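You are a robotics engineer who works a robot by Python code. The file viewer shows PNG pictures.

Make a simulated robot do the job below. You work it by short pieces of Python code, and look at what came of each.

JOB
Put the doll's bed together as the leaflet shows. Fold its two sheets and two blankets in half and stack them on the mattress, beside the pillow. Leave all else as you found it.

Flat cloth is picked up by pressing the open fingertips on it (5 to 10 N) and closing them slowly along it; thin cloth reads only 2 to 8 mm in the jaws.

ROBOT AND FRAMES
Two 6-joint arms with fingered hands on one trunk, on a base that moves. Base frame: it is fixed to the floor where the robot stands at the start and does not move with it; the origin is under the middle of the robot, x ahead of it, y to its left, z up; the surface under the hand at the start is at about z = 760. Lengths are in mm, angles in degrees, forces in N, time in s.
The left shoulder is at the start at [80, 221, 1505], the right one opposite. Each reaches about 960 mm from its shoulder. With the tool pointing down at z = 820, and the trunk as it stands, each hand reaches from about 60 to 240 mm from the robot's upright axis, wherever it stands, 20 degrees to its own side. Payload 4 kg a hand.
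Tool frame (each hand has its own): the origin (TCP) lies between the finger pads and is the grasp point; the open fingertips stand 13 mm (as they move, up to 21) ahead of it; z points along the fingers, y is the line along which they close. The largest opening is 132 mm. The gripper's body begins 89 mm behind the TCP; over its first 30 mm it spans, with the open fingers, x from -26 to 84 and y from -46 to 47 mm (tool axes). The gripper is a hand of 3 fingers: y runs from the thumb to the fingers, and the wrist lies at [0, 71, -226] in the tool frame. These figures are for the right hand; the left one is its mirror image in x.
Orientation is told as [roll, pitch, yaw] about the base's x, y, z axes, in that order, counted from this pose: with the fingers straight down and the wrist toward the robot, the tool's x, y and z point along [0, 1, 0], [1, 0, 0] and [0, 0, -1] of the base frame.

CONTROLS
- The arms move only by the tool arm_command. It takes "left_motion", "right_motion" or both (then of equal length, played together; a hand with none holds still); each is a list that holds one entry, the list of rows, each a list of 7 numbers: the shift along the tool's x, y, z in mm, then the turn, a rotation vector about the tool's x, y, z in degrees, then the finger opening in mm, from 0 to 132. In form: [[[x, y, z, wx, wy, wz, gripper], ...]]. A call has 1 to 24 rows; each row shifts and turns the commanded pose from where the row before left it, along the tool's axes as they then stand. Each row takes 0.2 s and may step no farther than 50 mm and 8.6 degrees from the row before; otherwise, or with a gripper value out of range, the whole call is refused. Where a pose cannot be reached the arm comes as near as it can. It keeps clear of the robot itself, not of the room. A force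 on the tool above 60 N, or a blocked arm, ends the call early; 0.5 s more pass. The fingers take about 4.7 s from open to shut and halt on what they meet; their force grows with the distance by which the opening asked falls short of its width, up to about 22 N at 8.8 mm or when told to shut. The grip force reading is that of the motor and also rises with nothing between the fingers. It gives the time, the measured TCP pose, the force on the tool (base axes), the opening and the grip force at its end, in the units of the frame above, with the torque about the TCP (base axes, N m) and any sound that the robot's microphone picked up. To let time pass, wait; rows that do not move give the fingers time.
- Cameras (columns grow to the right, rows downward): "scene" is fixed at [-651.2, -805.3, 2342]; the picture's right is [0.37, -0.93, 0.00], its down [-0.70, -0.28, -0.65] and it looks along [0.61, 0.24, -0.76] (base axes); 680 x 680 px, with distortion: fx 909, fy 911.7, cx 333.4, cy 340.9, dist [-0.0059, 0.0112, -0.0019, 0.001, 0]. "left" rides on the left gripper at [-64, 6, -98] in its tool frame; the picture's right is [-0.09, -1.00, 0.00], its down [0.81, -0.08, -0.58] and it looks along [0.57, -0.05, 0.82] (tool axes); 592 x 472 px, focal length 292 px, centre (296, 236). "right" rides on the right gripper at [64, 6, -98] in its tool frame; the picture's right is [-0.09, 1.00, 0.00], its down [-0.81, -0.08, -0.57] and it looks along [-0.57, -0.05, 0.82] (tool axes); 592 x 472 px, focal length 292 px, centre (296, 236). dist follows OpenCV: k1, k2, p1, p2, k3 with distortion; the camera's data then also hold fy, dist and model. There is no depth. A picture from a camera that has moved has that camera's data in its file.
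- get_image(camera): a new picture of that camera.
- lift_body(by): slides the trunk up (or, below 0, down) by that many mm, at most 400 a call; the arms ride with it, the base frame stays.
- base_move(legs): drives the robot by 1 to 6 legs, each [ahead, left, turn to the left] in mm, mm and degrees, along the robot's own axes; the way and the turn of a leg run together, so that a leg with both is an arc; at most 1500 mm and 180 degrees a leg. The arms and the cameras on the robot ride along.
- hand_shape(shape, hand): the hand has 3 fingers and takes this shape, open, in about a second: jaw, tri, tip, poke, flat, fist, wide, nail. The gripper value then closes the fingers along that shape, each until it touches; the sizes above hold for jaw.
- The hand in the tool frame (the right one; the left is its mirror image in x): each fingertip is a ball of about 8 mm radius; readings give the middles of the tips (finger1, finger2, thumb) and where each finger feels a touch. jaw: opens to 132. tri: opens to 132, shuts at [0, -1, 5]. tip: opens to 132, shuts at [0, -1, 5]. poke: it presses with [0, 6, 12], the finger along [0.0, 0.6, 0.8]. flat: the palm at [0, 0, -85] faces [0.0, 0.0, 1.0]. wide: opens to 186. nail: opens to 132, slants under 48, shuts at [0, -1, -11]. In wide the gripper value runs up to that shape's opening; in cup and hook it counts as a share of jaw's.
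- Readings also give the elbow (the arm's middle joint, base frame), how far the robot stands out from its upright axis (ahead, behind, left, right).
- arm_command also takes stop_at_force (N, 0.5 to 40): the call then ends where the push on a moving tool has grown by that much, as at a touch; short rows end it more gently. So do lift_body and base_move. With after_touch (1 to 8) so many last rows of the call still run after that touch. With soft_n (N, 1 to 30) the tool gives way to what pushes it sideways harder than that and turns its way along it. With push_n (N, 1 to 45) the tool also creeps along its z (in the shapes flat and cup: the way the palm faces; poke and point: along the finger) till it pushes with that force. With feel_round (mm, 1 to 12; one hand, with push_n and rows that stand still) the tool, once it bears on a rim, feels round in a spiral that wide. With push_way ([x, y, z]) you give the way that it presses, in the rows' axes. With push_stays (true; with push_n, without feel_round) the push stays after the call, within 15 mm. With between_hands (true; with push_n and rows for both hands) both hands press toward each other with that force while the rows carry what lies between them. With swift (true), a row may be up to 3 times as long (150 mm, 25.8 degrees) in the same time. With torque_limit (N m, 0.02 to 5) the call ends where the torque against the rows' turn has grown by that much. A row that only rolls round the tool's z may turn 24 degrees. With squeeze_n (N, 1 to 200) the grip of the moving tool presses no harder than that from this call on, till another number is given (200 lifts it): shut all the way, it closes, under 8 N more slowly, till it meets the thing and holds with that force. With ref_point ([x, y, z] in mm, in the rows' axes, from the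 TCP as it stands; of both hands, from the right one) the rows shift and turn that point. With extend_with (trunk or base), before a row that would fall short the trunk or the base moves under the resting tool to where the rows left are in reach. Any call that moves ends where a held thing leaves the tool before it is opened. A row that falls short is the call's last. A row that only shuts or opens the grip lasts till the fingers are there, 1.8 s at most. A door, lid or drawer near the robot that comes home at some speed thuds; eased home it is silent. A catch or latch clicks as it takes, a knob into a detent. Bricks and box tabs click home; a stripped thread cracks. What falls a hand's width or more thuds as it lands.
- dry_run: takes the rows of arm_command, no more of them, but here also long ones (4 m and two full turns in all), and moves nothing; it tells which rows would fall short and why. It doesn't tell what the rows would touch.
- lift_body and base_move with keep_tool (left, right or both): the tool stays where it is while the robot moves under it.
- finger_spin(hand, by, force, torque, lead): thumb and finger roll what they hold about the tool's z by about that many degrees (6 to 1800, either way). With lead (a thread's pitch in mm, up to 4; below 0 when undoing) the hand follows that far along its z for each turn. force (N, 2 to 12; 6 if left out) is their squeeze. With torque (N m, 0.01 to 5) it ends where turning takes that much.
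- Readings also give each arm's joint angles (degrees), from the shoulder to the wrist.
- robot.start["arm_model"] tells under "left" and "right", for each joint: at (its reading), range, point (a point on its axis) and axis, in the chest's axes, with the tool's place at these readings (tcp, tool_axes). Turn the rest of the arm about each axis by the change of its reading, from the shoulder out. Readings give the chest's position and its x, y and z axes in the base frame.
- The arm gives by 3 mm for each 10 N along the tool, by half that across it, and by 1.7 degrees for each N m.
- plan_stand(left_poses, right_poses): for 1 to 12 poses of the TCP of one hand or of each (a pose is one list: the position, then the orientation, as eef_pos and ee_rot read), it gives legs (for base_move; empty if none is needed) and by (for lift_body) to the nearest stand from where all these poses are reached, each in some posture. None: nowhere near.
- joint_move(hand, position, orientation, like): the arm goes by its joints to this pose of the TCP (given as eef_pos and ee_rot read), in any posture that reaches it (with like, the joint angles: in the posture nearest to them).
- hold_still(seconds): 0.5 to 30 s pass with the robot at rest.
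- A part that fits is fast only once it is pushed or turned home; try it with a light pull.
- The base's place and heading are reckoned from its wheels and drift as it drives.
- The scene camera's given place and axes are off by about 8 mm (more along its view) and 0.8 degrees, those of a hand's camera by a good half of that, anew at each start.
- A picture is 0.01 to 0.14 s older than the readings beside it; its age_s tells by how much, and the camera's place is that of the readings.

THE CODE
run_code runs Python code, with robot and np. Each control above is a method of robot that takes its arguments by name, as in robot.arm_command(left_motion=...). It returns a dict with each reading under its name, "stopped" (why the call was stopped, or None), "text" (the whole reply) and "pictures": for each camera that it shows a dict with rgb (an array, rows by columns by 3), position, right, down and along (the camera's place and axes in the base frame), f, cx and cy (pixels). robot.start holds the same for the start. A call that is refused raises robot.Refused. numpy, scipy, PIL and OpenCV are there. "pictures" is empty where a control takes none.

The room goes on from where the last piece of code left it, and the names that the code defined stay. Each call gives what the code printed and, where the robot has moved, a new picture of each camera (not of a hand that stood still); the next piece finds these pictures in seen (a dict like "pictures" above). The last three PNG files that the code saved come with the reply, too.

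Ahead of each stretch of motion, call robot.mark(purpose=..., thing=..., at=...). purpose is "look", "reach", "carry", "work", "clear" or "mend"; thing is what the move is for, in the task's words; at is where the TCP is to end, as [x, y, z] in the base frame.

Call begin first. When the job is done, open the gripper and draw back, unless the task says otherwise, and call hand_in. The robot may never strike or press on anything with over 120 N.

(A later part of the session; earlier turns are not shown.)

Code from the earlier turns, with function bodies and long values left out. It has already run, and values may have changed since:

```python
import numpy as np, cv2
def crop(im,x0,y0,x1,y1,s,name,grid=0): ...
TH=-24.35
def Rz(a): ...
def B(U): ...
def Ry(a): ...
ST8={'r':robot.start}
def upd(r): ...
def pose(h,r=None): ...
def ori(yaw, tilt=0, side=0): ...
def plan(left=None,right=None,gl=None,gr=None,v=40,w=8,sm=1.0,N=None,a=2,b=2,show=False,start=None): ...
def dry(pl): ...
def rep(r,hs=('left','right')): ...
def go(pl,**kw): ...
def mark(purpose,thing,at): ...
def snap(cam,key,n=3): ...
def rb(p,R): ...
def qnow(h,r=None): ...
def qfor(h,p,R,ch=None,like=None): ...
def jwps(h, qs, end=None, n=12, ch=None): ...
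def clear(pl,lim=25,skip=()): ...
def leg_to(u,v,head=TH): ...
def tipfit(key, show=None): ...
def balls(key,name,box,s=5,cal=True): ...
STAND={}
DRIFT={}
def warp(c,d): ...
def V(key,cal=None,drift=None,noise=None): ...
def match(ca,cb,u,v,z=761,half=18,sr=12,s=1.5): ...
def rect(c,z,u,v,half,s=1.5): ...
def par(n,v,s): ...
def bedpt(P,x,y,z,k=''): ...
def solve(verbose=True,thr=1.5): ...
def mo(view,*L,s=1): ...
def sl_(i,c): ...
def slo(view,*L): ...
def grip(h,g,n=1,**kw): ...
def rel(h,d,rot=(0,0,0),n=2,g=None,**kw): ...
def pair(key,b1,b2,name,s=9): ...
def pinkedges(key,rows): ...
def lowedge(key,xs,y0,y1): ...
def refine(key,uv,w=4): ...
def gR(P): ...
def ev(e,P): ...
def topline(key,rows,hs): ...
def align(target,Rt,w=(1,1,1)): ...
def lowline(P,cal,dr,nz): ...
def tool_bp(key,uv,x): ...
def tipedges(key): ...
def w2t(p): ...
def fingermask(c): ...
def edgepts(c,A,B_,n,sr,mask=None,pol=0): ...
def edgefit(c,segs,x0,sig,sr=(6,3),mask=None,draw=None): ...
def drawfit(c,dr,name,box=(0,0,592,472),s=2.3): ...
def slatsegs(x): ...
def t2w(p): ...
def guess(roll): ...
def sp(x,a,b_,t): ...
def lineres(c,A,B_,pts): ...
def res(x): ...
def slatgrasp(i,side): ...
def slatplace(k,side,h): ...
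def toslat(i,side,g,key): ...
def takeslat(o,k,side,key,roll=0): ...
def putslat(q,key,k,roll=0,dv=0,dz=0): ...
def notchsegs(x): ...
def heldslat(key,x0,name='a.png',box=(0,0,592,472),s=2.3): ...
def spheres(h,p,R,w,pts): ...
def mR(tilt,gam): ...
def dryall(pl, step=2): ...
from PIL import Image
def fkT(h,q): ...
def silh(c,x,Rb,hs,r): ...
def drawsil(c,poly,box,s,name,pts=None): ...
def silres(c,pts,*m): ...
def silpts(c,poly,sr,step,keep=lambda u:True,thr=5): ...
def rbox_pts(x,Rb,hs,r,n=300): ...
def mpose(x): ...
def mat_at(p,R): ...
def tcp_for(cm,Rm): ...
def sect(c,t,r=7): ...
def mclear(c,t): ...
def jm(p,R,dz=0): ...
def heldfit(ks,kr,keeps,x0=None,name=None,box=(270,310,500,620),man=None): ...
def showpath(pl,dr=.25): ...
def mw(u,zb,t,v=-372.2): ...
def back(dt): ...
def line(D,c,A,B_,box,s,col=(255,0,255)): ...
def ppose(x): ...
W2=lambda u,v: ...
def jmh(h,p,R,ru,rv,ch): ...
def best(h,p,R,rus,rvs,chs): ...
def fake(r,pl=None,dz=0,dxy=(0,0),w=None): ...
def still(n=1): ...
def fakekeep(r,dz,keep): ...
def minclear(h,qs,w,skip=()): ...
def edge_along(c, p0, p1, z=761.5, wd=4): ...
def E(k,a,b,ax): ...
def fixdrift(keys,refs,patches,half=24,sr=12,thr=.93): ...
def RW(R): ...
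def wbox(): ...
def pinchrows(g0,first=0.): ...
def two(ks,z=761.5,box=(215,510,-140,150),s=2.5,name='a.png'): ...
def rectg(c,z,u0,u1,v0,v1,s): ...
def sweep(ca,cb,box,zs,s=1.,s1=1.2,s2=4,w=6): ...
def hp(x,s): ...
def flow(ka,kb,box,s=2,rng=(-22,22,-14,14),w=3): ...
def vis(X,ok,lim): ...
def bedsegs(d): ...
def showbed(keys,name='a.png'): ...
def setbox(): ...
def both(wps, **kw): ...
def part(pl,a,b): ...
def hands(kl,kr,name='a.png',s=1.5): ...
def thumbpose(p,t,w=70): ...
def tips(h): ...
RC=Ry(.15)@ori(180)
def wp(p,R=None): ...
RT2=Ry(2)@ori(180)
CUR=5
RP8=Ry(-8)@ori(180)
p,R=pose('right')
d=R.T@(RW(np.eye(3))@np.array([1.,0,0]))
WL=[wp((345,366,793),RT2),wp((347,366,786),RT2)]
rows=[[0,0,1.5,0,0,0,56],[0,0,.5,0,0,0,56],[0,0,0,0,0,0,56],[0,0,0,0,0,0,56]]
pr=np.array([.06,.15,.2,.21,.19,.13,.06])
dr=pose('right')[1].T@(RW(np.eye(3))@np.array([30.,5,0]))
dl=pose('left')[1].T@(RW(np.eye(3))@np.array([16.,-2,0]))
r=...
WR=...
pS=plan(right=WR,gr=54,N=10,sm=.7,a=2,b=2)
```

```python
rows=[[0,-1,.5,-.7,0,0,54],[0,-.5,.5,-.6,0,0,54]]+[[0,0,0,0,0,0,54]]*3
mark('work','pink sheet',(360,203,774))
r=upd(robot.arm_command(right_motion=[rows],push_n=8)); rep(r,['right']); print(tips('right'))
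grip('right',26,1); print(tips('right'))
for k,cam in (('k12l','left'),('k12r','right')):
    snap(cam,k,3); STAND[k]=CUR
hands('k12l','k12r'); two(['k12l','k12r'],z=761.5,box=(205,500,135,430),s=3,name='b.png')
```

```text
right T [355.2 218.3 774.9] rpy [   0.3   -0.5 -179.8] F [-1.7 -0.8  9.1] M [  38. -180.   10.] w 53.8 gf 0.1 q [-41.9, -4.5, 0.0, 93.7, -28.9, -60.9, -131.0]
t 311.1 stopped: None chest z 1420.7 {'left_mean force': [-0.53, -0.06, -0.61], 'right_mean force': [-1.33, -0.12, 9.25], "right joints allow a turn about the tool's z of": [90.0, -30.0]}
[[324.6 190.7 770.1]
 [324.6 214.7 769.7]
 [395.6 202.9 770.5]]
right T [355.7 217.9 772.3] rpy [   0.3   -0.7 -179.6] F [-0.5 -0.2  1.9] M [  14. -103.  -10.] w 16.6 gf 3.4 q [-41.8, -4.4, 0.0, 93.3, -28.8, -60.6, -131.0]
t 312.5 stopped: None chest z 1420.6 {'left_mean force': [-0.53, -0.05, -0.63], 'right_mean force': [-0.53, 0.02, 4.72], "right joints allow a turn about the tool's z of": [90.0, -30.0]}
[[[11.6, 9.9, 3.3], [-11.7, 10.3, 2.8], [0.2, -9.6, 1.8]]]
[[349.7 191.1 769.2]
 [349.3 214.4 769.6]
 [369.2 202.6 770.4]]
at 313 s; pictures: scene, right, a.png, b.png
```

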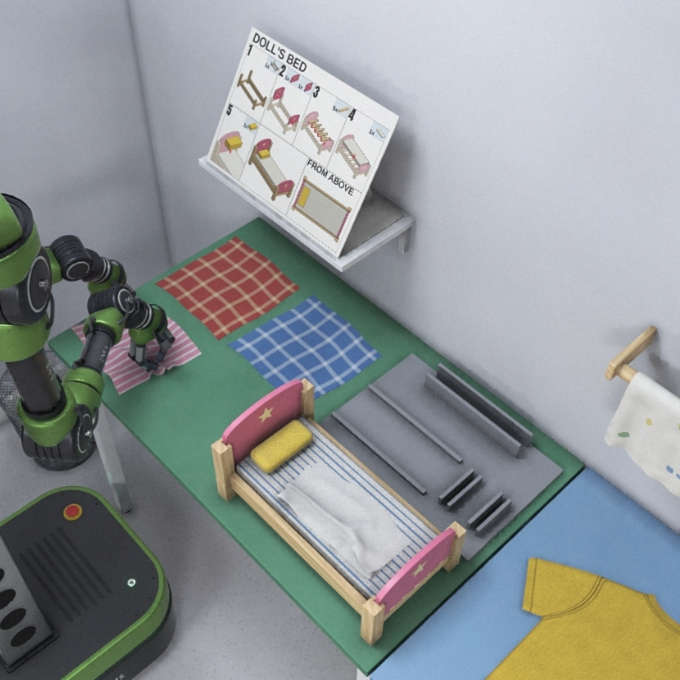

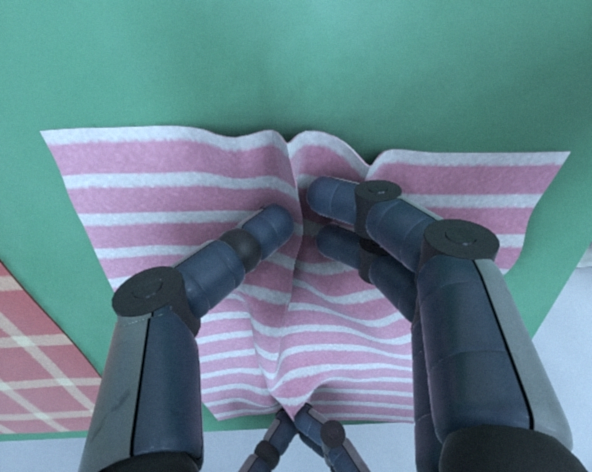

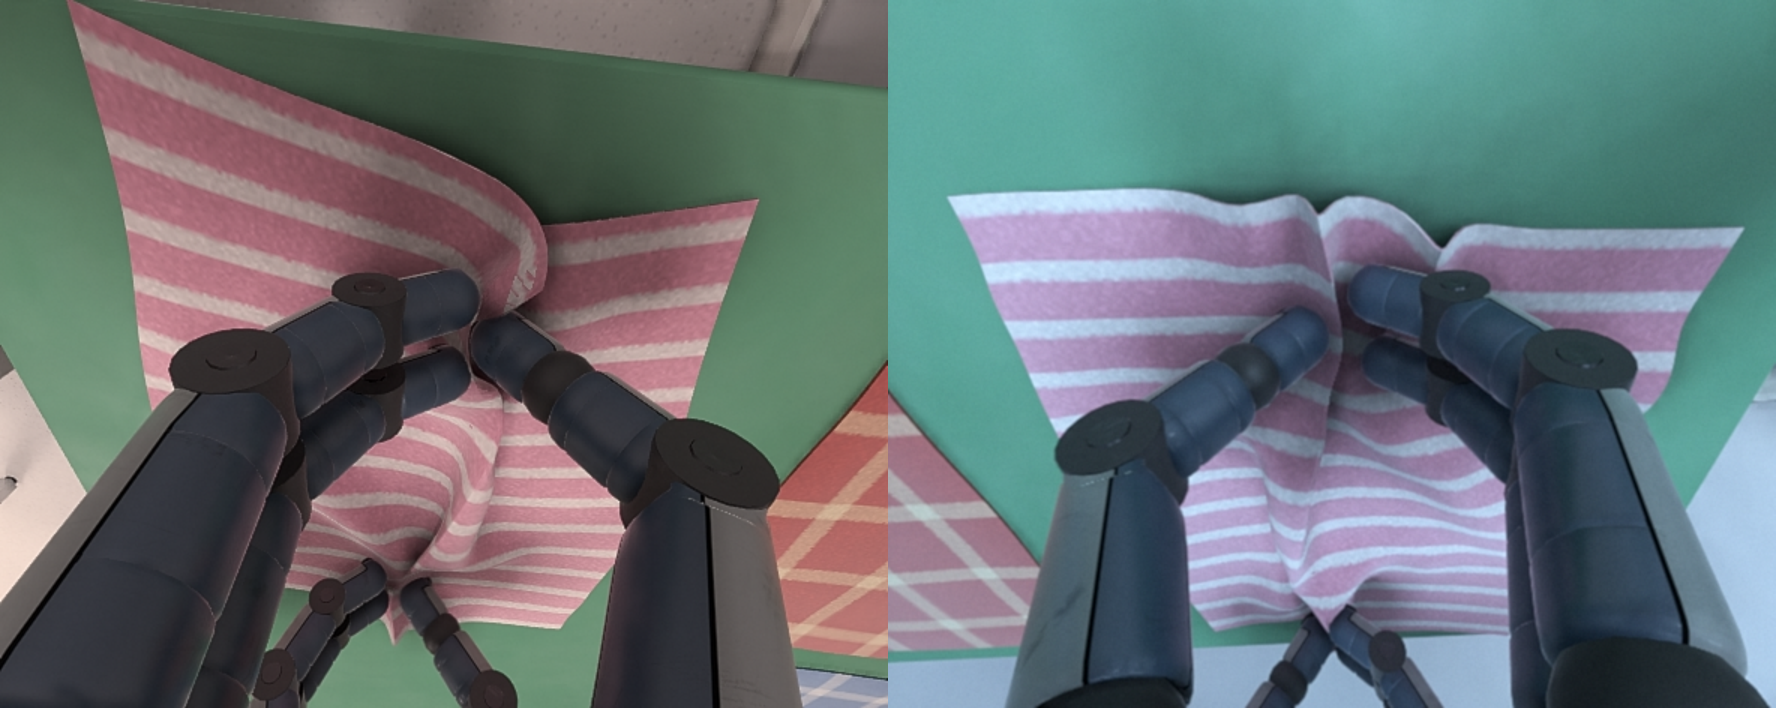

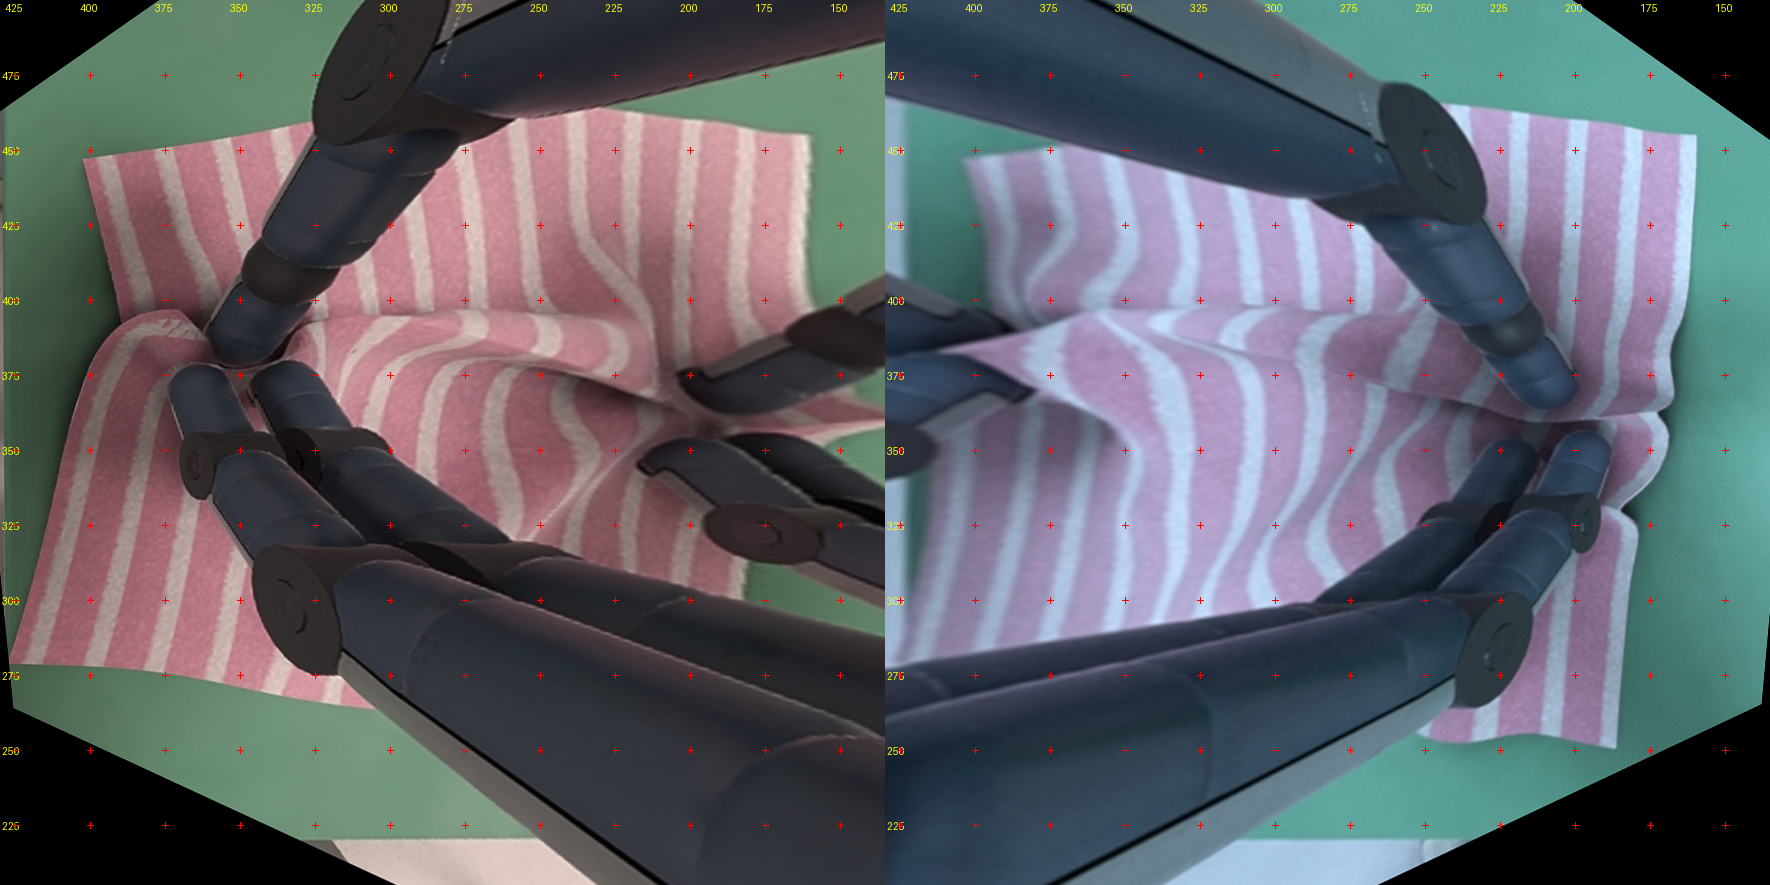

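```python
grip('right',0,1); print(tips('right'))
for k,cam in (('k13l','left'),('k13r','right')):
    snap(cam,k,3); STAND[k]=CUR
a=crop(V('k13l')['rgb'],190,320,390,472,4.5,None); b=crop(V('k13r')['rgb'],200,110,400,310,4.5,None)
I=Image.new('RGB',(1800,900)); I.paste(a,(0,0)); I.paste(b,(900,0)); I.save('a.png')
```

```text
right T [355.9 218.6 773.1] rpy [   0.3   -0.7 -179.6] F [-0.8 -0.   3.8] M [ -1. -22.  10.] w 10.4 gf 21.4 q [-41.8, -4.4, 0.0, 93.4, -28.8, -60.7, -131.0]
t 313.6 stopped: None chest z 1420.6 {'left_mean force': [-0.51, 0.03, -0.67], 'right_mean force': [-0.43, -0.06, 3.61], "right joints allow a turn about the tool's z of": [90.0, -30.0]}
[[[12.1, 5.7, 3.9], [-12.2, 8.9, 3.0], [0.1, -7.0, 1.2]]]
[[354.2 191.3 769.3]
 [350.9 215.6 770.1]
 [366.9 203.4 771.8]]
at 314 s; pictures: scene, right, a.png
```

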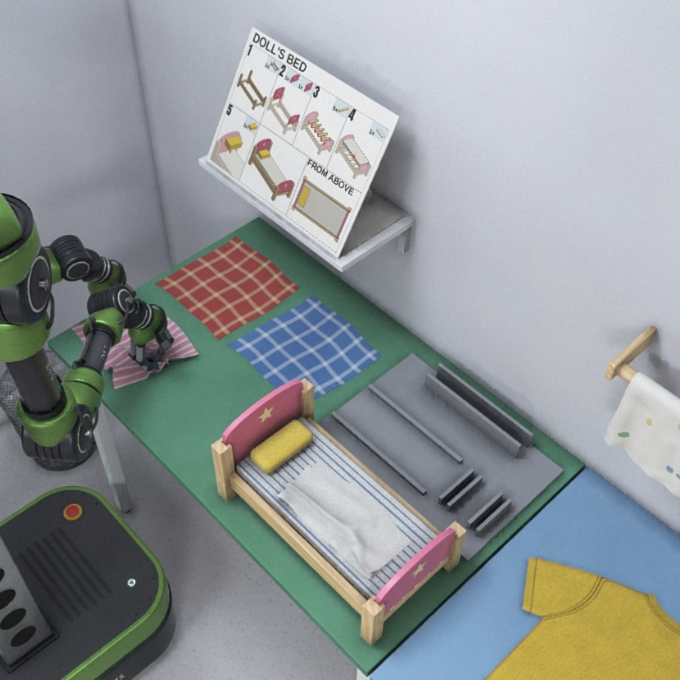

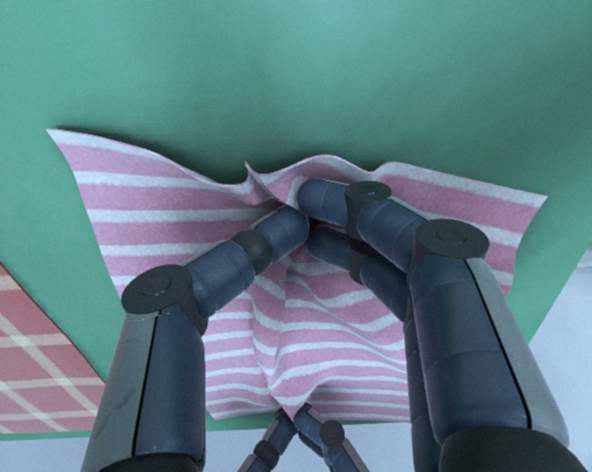

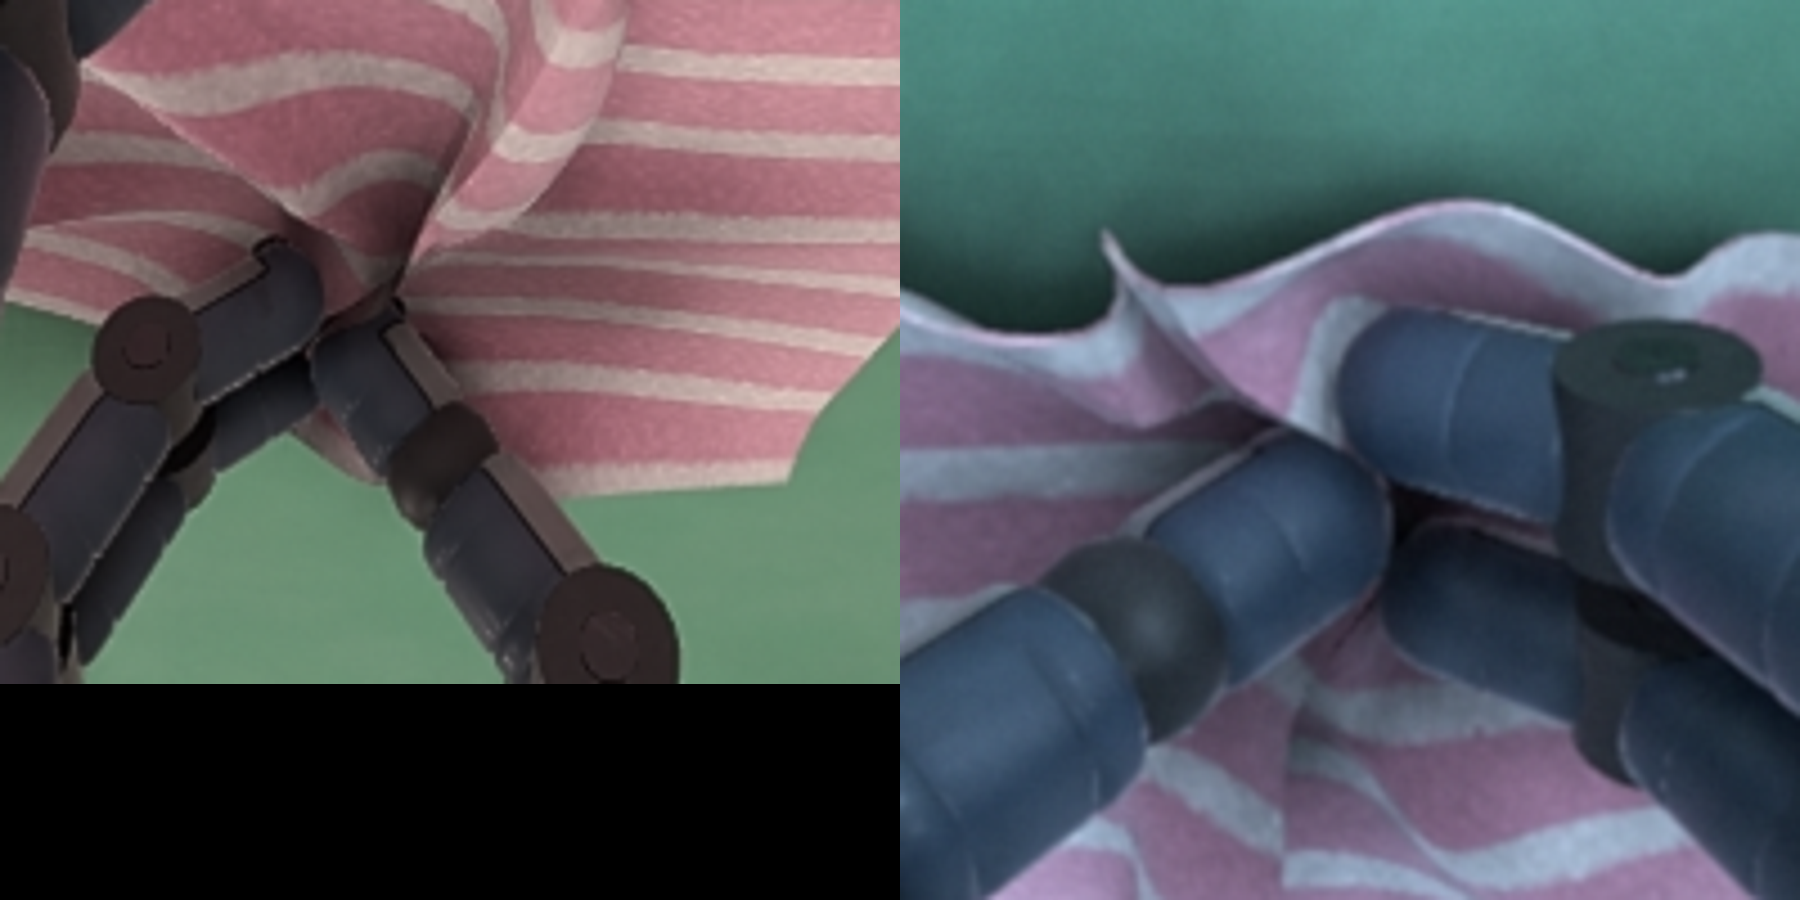

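```python
WL=[wp((362,365,798),RT2),wp((356,367,850),RC)]
WR=[wp((360.5,203,790),RC),wp((369,201,850),RC)]
pS=plan(left=WL,right=WR,gl=0,gr=0,N=7,sm=.7,a=3,b=1)
mark('carry','pink sheet',(369,201,850)); go(pS)
print(ST8['r']['left_fingertips'],ST8['r']['right_fingertips'])
for k,cam in (('k14l','left'),('k14r','right')):
    snap(cam,k,3); STAND[k]=CUR
hands('k14l','k14r'); two(['k14l','k14r'],z=761.5,box=(205,500,135,430),s=3,name='b.png')
```

```text
left N 7 step 13.0 0.5 ikerr 0.2 margins [ 97.  48.  28. 156.  54.   4.] dq 2.0 qend [ -10.  -18.  119.   -8.  -61. -168.]
right N 7 step 15.5 0.2 ikerr 0.2 margins [ 66.  61.  42. 136.  44.  34.] dq 2.0 qend [ -40.   -4.  105.  -26.  -71. -138.]
left T [351.6 382.3 850. ] rpy [  0.1  -0.5 179.9] F [ 0.5 -0.8 -0.5] M [97. 77. 20.] w 9.9 gf 21.9 q [-9.9, -18.7, 0.0, 118.9, -7.2, -61.3, -168.7]
right T [364.5 215.7 848.6] rpy [   0.    -0.5 -179.6] F [-0.6 -0.7 -1.1] M [ 102. -129.    0.] w 7.8 gf 22.9 q [-40.5, -4.1, 0.0, 105.7, -25.6, -71.0, -138.4]
t 315.8 stopped: None chest z 1420.6 {"left joints allow a turn about the tool's z of": [0.0, -90.0], "right joints allow a turn about the tool's z of": [70.0, -20.0]}
[[-11.8, -5.6, 2.1], [11.5, -6.6, 1.9], [-0.1, -21.6, 1.6]] [[12.1, 5.7, 3.9], [-11.5, 7.6, 3.7], [-0.3, -7.4, 0.0]]
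at 316 s; pictures: scene, right, left, a.png, b.png
```

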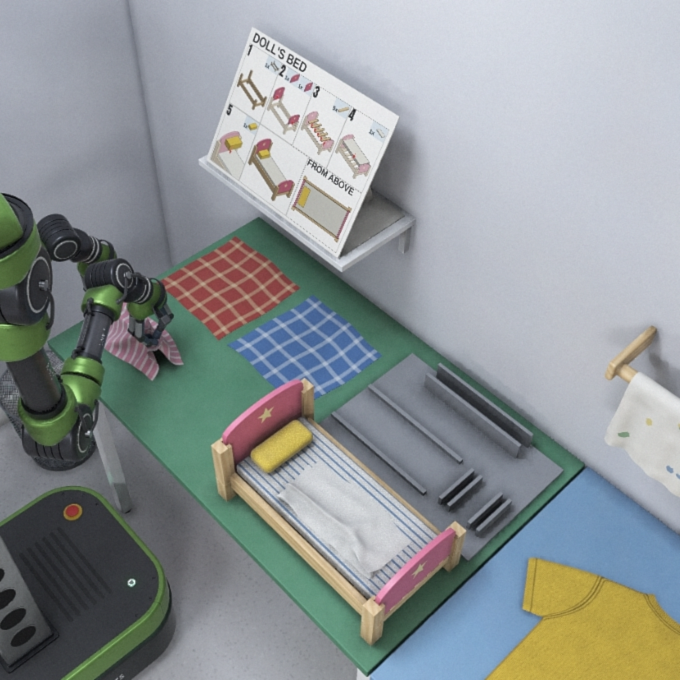

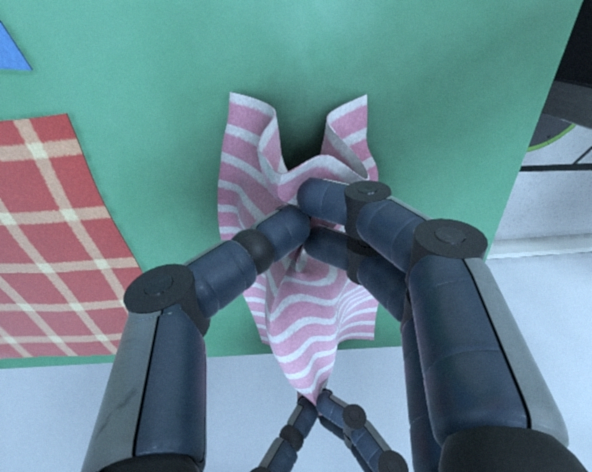

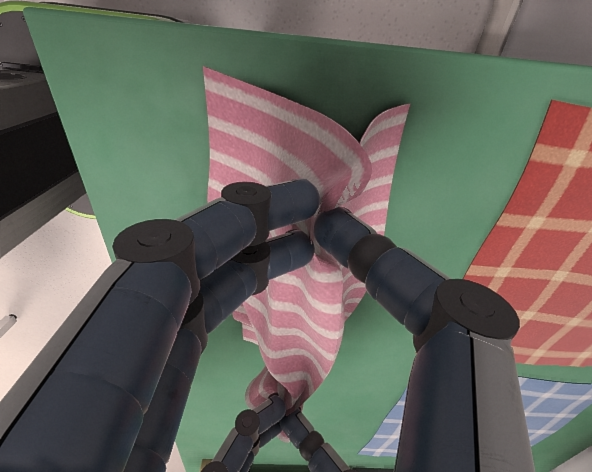

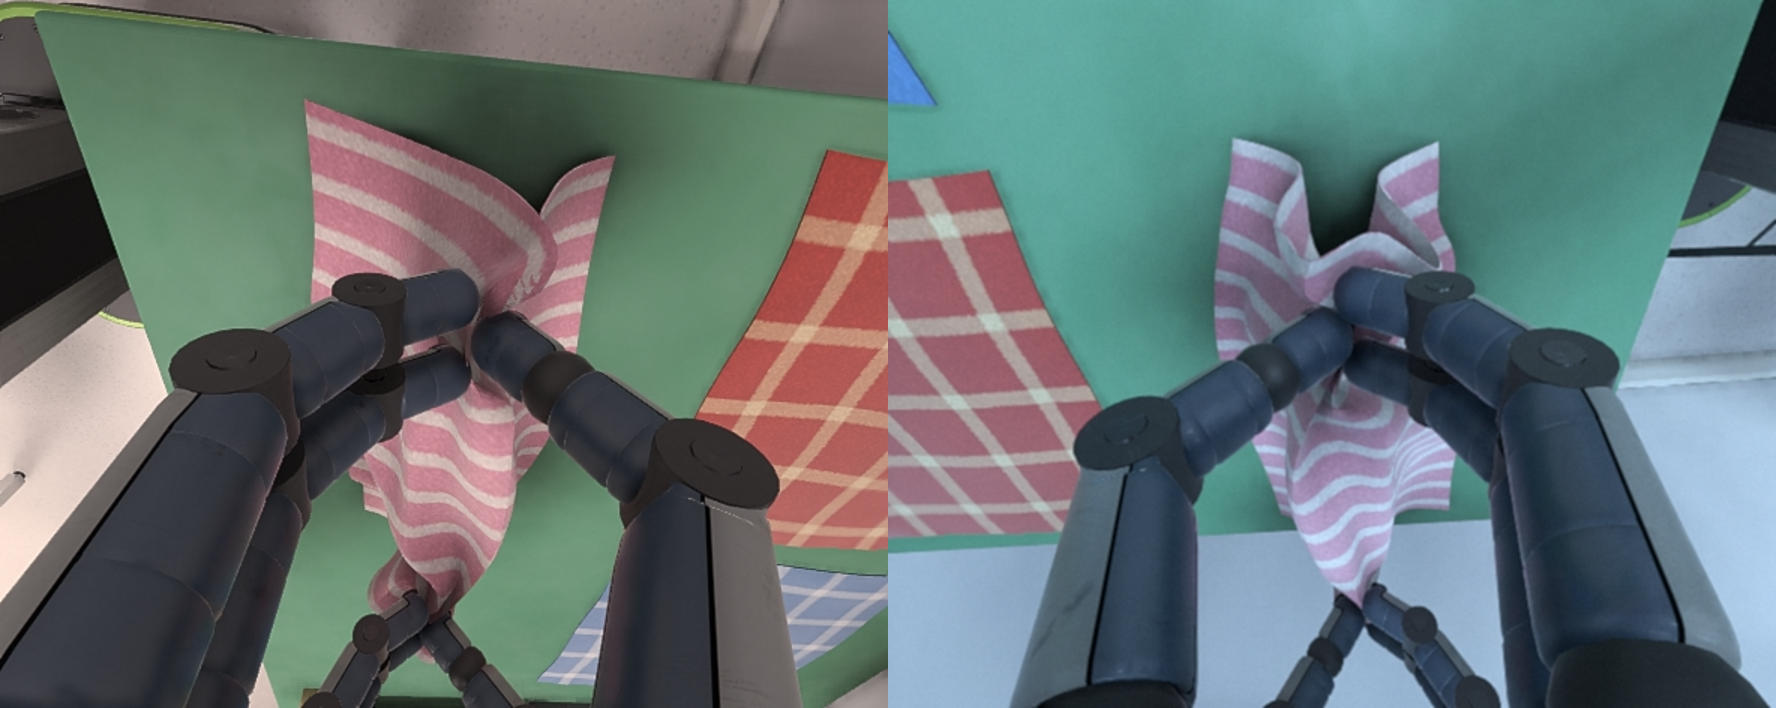

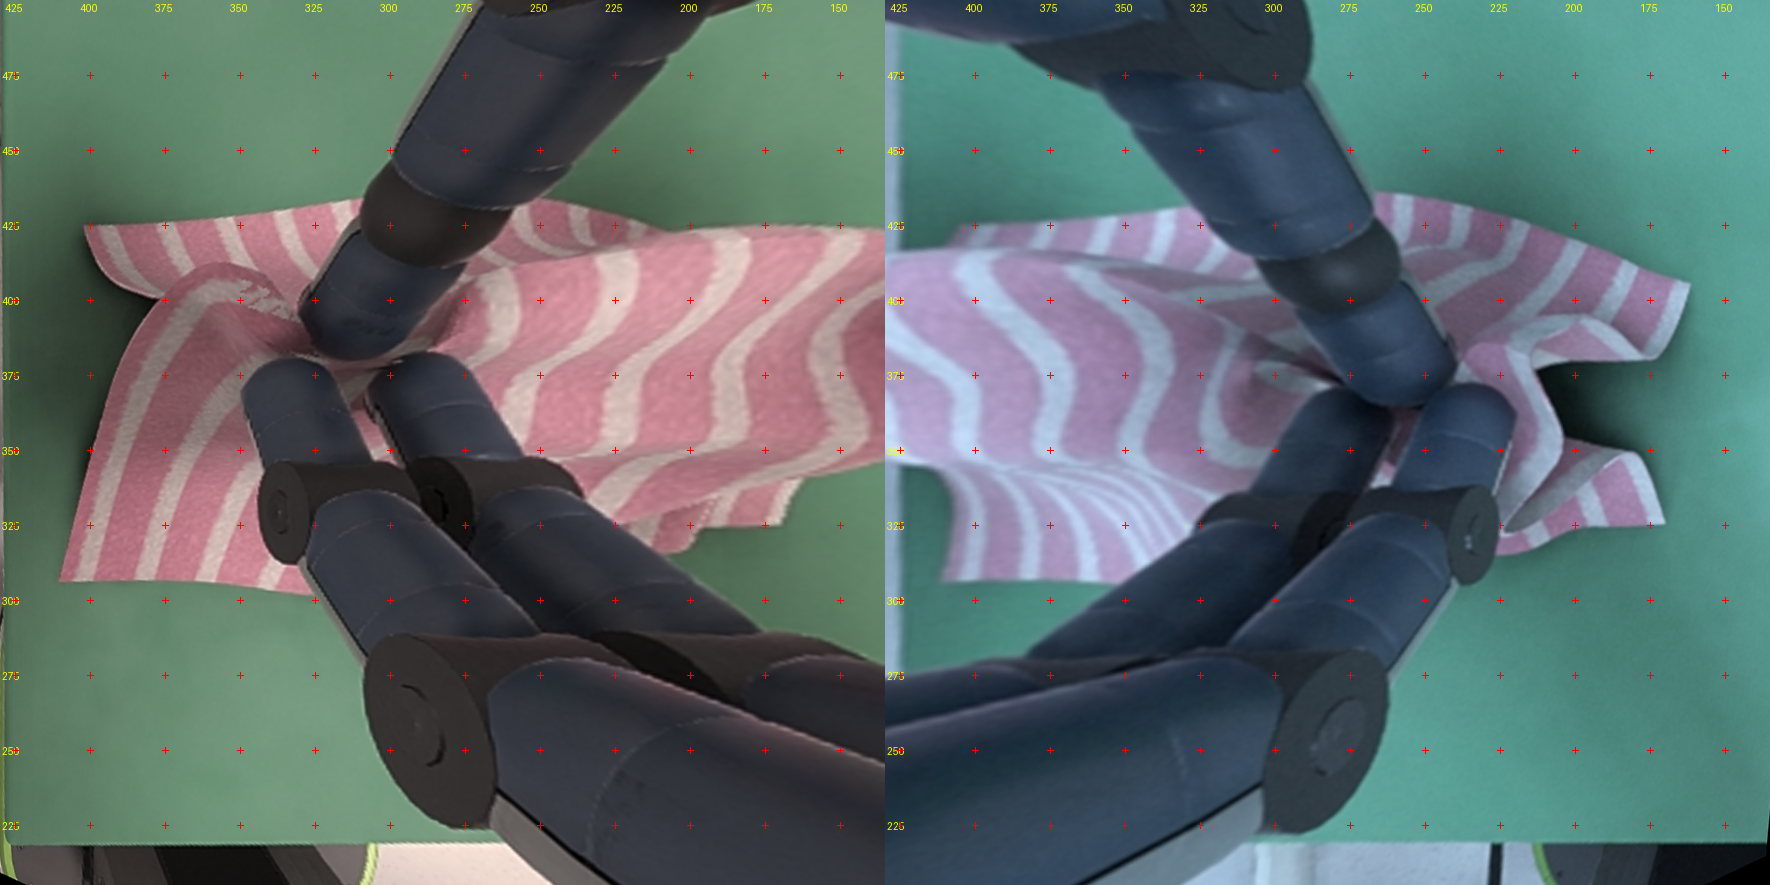

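```python
def pinchpt(h):
    t=np.array(ST8['r'][h+'_fingertips']); return np.array([0,(t[:2,1].mean()+t[2,1])/2,2.])
OFF={h:pinchpt(h) for h in ('left','right')}
def both2(wps,half,**kw):
    W={}
    for h,s in (('left',1),('right',-1)):
        W[h]=[(w2t(np.array(p,float)+[0,s*half,0]-Ry(-t)@ori(180)@OFF[h]),RW(Ry(-t)@ori(180))) for p,t in wps]
    return plan(**W,**kw)
def basew():
    x,y,hd=ST8['r']['robot x, y, heading']; return t2w(Rz(-TH)@np.array([x,y,0.]))
print(OFF,basew(),B([1,0,0]))
vb=basew()[1]
pC=both2([((376,280,895),0),((450,240,972),0),((535,vb+8,1008),0)],83.5,gl=0,gr=0,v=26,w=4,sm=.9,show=True)
clear(pC); dryall(pC)
```

```text
{'left': array([  0. , -13.9,   2. ]), 'right': array([ 0. , -0.4,  2. ])} [-52.6 191.9   0. ] [ 0.9 -0.4  0. ]
left N 13 step 23.8 0.2 ikerr 0.1 margins [ 90.  48.  22. 153.  29.   3.] dq 4.0 qend [ -17.   16.  109.  -11.  -86. -166.]
   [352. 382. 856.] [ -10.  -18.  119.   -7.  -62. -169.] 0 elbow [ -54.  443. 1052.] wrist [ 284.  382. 1082.]
   [356. 380. 873.] [ -10.  -17.  122.   -7.  -65. -169.] 0 elbow [ -49.  442. 1051.] wrist [ 286.  380. 1099.]
   [363. 376. 894.] [ -11.  -16.  124.   -8.  -69. -169.] 0 elbow [ -38.  441. 1049.] wrist [ 292.  376. 1120.]
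   [374. 370. 913.] [ -12.  -13.  125.   -8.  -73. -168.] 0 elbow [ -21.  438. 1047.] wrist [ 304.  370. 1138.]
   [389. 362. 929.] [ -13.  -10.  125.   -9.  -76. -168.] 0 elbow [   0.  434. 1045.] wrist [ 318.  362. 1155.]
   [404. 354. 945.] [ -13.   -6.  124.   -9.  -79. -168.] 0 elbow [  23.  429. 1044.] wrist [ 334.  353. 1171.]
   [420. 345. 961.] [ -14.   -2.  123.   -9.  -82. -167.] 0 elbow [  46.  423. 1044.] wrist [ 350.  345. 1186.]
   [438. 336. 974.] [ -15.    1.  121.  -10.  -84. -167.] 0 elbow [  69.  417. 1047.] wrist [ 367.  336. 1199.]
   [457. 327. 984.] [ -15.    5.  119.  -10.  -85. -167.] 0 elbow [  92.  410. 1050.] wrist [ 386.  327. 1210.]
   [477. 318. 993.] [ -16.    9.  116.  -10.  -86. -167.] 0 elbow [ 115.  402. 1056.] wrist [ 406.  318. 1219.]
   [ 497.  308. 1001.] [ -16.   12.  113.  -11.  -86. -166.] 0 elbow [ 137.  395. 1063.] wrist [ 426.  308. 1227.]
   [ 512.  301. 1008.] [ -17.   15.  110.  -11.  -86. -166.] 0 elbow [ 153.  389. 1068.] wrist [ 441.  301. 1234.]
   [ 517.  299. 1010.] [ -17.   16.  109.  -11.  -86. -166.] 0 elbow [ 158.  388. 1071.] wrist [ 446.  299. 1236.]
right N 13 step 24.0 0.2 ikerr 0.1 margins [ 67.  62.  33. 139.  30.   7.] dq 3.0 qend [ -19.   19.  105.  -12.  -85. -165.]
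   [365. 215. 854.] [ -40.   -4.  106.  -25.  -72. -139.] 0 elbow [  33.   -4. 1044.] wrist [ 297.  215. 1081.]
   [369. 213. 872.] [ -40.   -3.  108.  -25.  -74. -141.] 0 elbow [  36.   -2. 1044.] wrist [ 299.  213. 1098.]
   [376. 209. 893.] [ -38.   -2.  111.  -24.  -77. -143.] 0 elbow [  41.    2. 1045.] wrist [ 306.  209. 1119.]
   [388. 203. 912.] [ -37.   -1.  112.  -23.  -79. -146.] 0 elbow [  50.    7. 1046.] wrist [ 317.  203. 1137.]
   [402. 195. 929.] [ -34.    1.  113.  -21.  -80. -149.] 0 elbow [  60.   12. 1047.] wrist [ 332.  195. 1154.]
   [418. 187. 945.] [ -32.    3.  114.  -20.  -82. -152.] 0 elbow [  73.   18. 1049.] wrist [ 347.  187. 1170.]
   [434. 178. 960.] [ -30.    6.  114.  -18.  -83. -155.] 0 elbow [  87.   23. 1051.] wrist [ 363.  178. 1186.]
   [451. 170. 973.] [ -27.    8.  113.  -17.  -85. -157.] 0 elbow [ 102.   27. 1055.] wrist [ 381.  169. 1199.]
   [470. 160. 984.] [ -25.   10.  112.  -15.  -85. -159.] 0 elbow [ 118.   31. 1059.] wrist [ 400.  160. 1210.]
   [490. 151. 993.] [ -23.   13.  110.  -14.  -85. -161.] 0 elbow [ 135.   33. 1064.] wrist [ 420.  151. 1218.]
   [ 511.  142. 1001.] [ -21.   16.  108.  -13.  -85. -163.] 0 elbow [ 153.   35. 1071.] wrist [ 440.  141. 1227.]
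   [ 526.  134. 1008.] [ -19.   18.  106.  -12.  -85. -165.] 0 elbow [ 166.   36. 1076.] wrist [ 455.  134. 1234.]
   [ 531.  132. 1010.] [ -19.   19.  105.  -12.  -85. -165.] 0 elbow [ 170.   36. 1078.] wrist [ 460.  132. 1236.]
left clearance {}
right clearance {}
arm to arm (51, 'wrist', 'wrist', 2)
['every row is in reach']
at 316 s; pictures: scene
```

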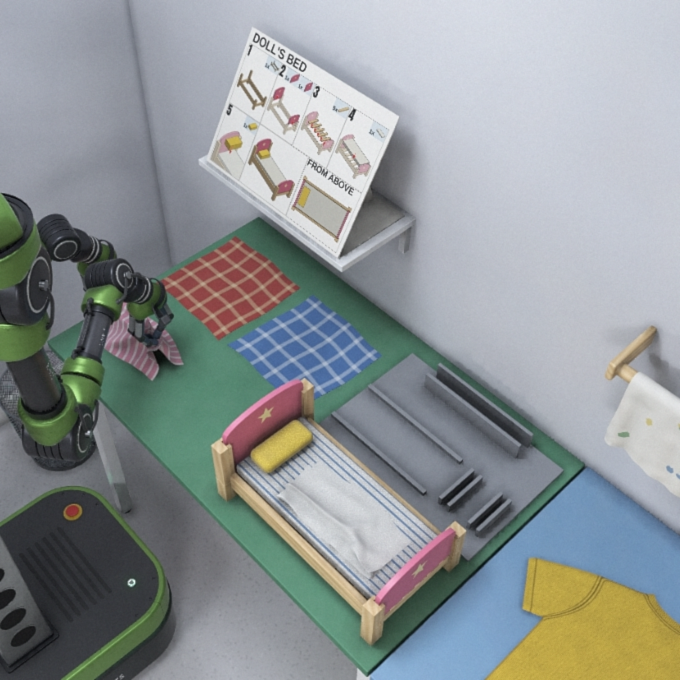

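```python
mark('carry','pink sheet',(535,116,1010)); go(pC)
for k,cam in (('k15l','left'),('k15r','right'),('k15s','scene')):
    snap(cam,k,3); STAND[k]=CUR
hands('k15l','k15r'); crop(V('k15s')['rgb'],130,220,330,400,5,'b.png')
```

```text
left T [ 515.8  298.6 1010.7] rpy [   0.1    0.1 -179.7] F [ 0.8 -0.1 -0.1] M [-30. 140.   0.] w 9.9 gf 22.4 q [-17.1, 15.2, 0.0, 110.6, -11.3, -86.9, -165.7]
right T [ 530.3  130.7 1010.7] rpy [  0.   0. 180.] F [-0.5  0.2 -0.4] M [-17. -84. -10.] w 7.8 gf 22.1 q [-18.8, 18.0, 0.0, 106.4, -11.9, -85.8, -164.8]
t 318.9 stopped: None chest z 1420.6 {"left joints allow a turn about the tool's z of": [0.0, -70.0], "right joints allow a turn about the tool's z of": [70.0, 0.0]}
at 320 s; pictures: scene, right, left, a.png, b.png
```

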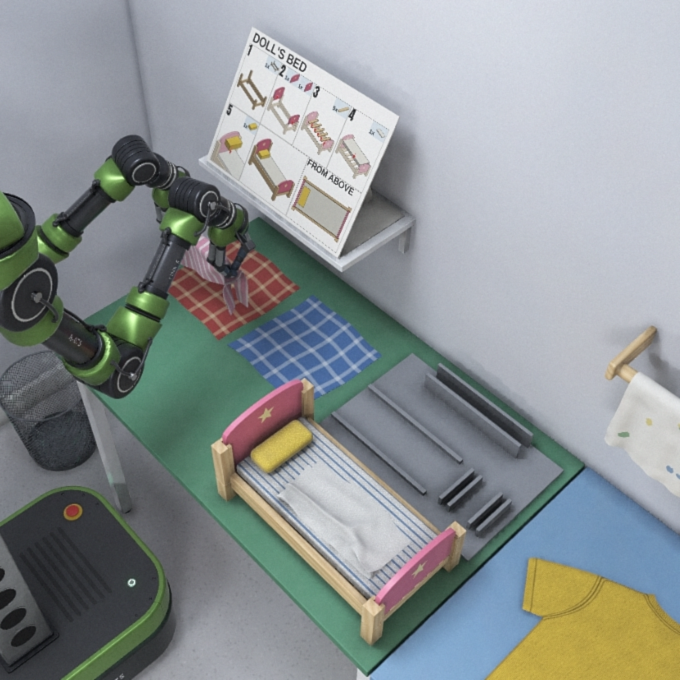

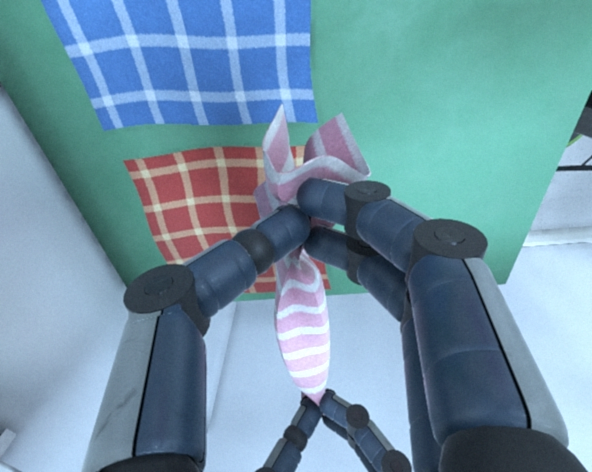

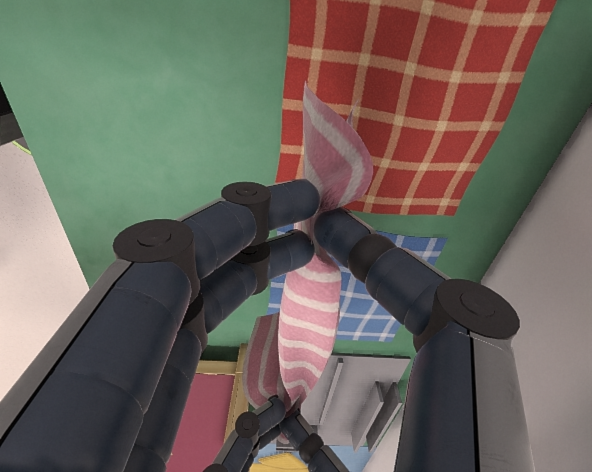

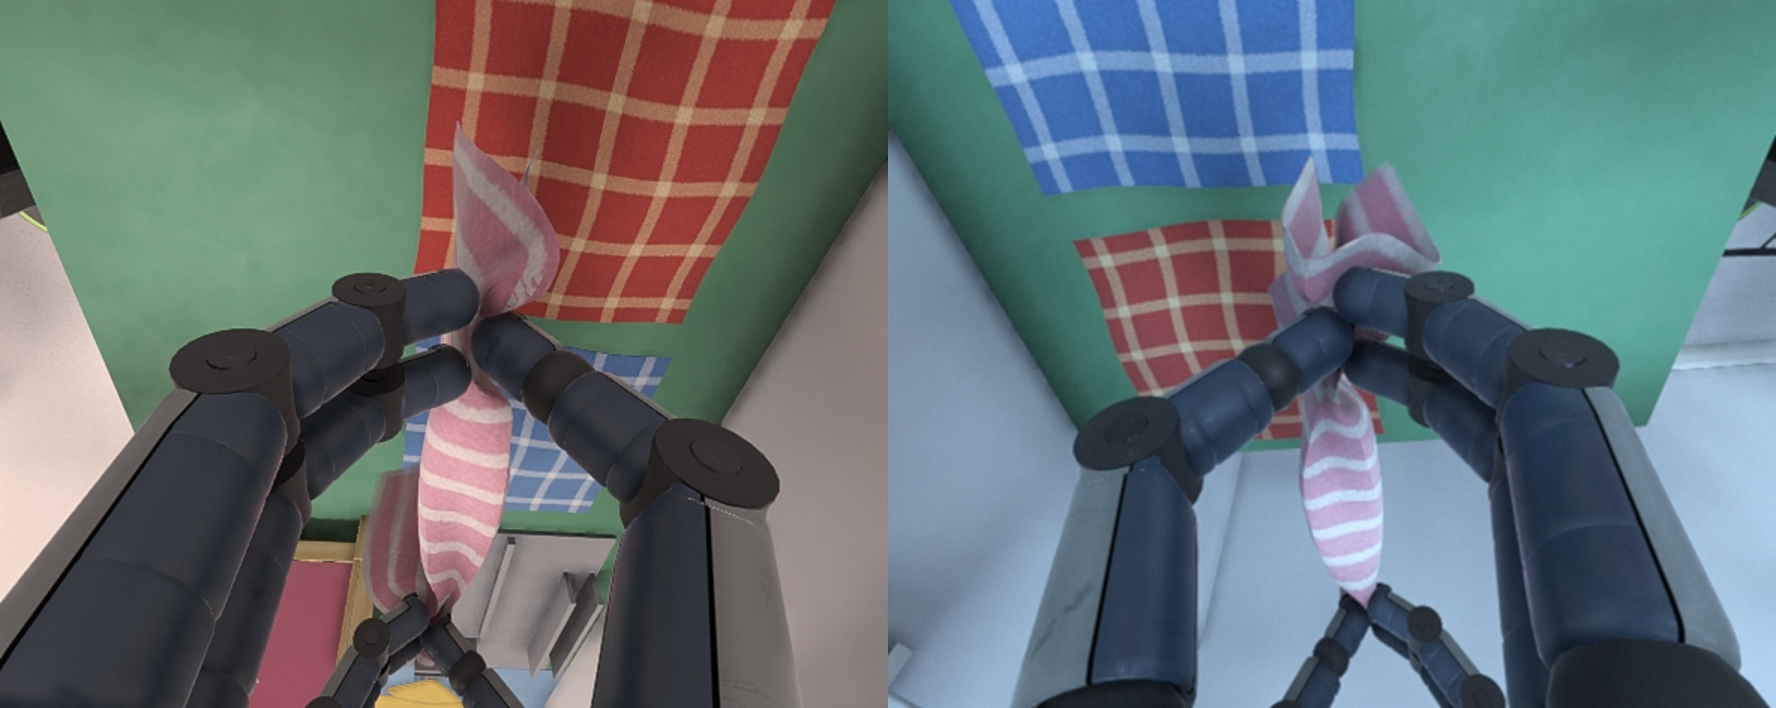

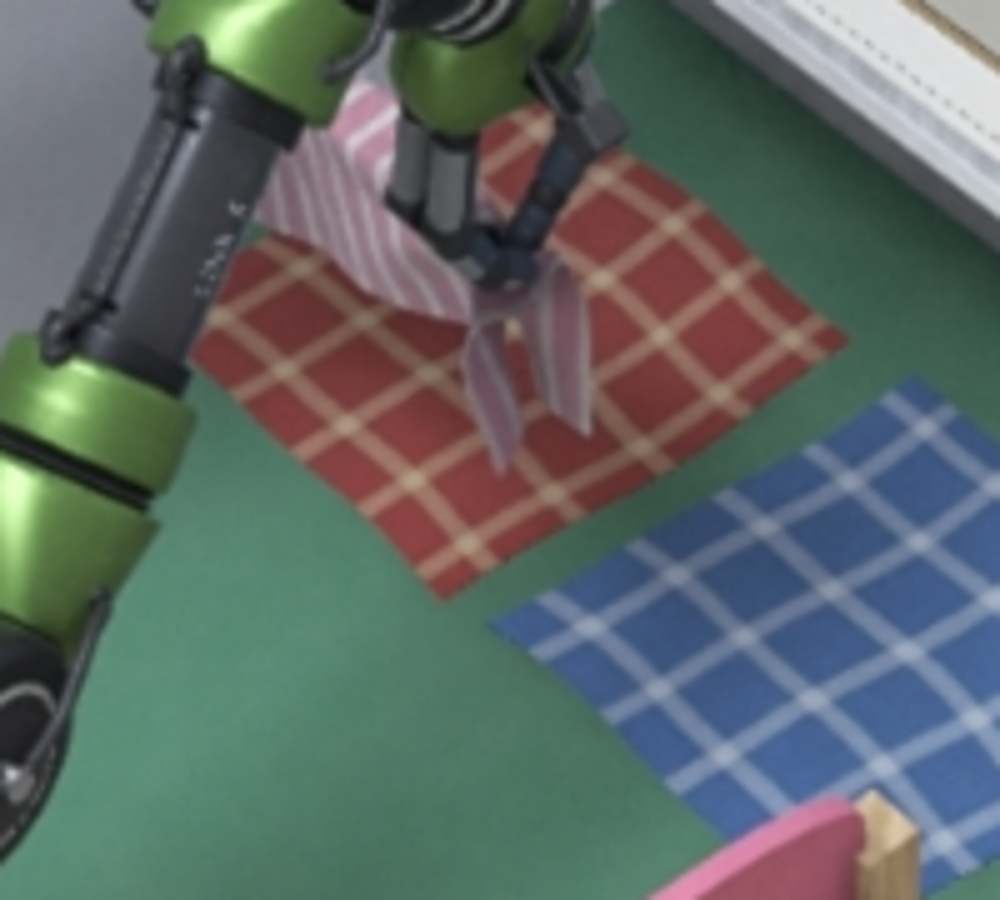

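```python
mark('carry','pink sheet',(535,-485,1010))
r=upd(robot.base_move(legs=[[3,-605,0]])); rep(r,['left','right'])
CUR=6; DRIFT[6]=DRIFT[4].copy()
for k,cam in (('k16l','left'),('k16r','right'),('k16s','scene')):
    snap(cam,k,3); STAND[k]=CUR
print(r['robot x, y, heading'],basew())
hands('k16l','k16r')
PBED2=[(477,-169,929),(425,-238,880),(320,-238,880),(478,-575,884),(470,-200,839),(552,-215,772),(660,-215,772),(660,-430,772),(545,-55,761.5),(595,-55,761.5),(645,-55,761.5)]
try: fixdrift(['k16l','k16r'],['q19l','q19r','q0l','q0r','z10l','z10r'],PBED2,sr=14)
except Exception as e: print(e)
setbox(); showbed(['k16l','k16r'],'b.png')
```

```text
left T [ 509.6 -315.1 1010.8] rpy [ -0.1   0.4 179.9] F [ 0.6 -0.7 -0.1] M [80. 91. 10.] w 9.9 gf 21.8 q [-17.1, 15.1, 0.0, 110.7, -11.6, -86.6, -165.7]
right T [ 522.4 -483.9 1010.6] rpy [  0.1   0.1 179.5] F [-0.8 -0.2 -0.5] M [  89. -124.    0.] w 7.8 gf 22.0 q [-18.8, 17.9, 0.0, 106.5, -11.9, -85.7, -164.8]
t 323.4 stopped: None chest z 1420.6 {}
[-221.7, -341.1, -25.1] [ -61.  -402.8    0. ]
n 3 drift [6.11, -9.04, -0.0] resid [0.3, 1.2, 0.7]
at 324 s; pictures: scene, right, left, a.png, b.png
```

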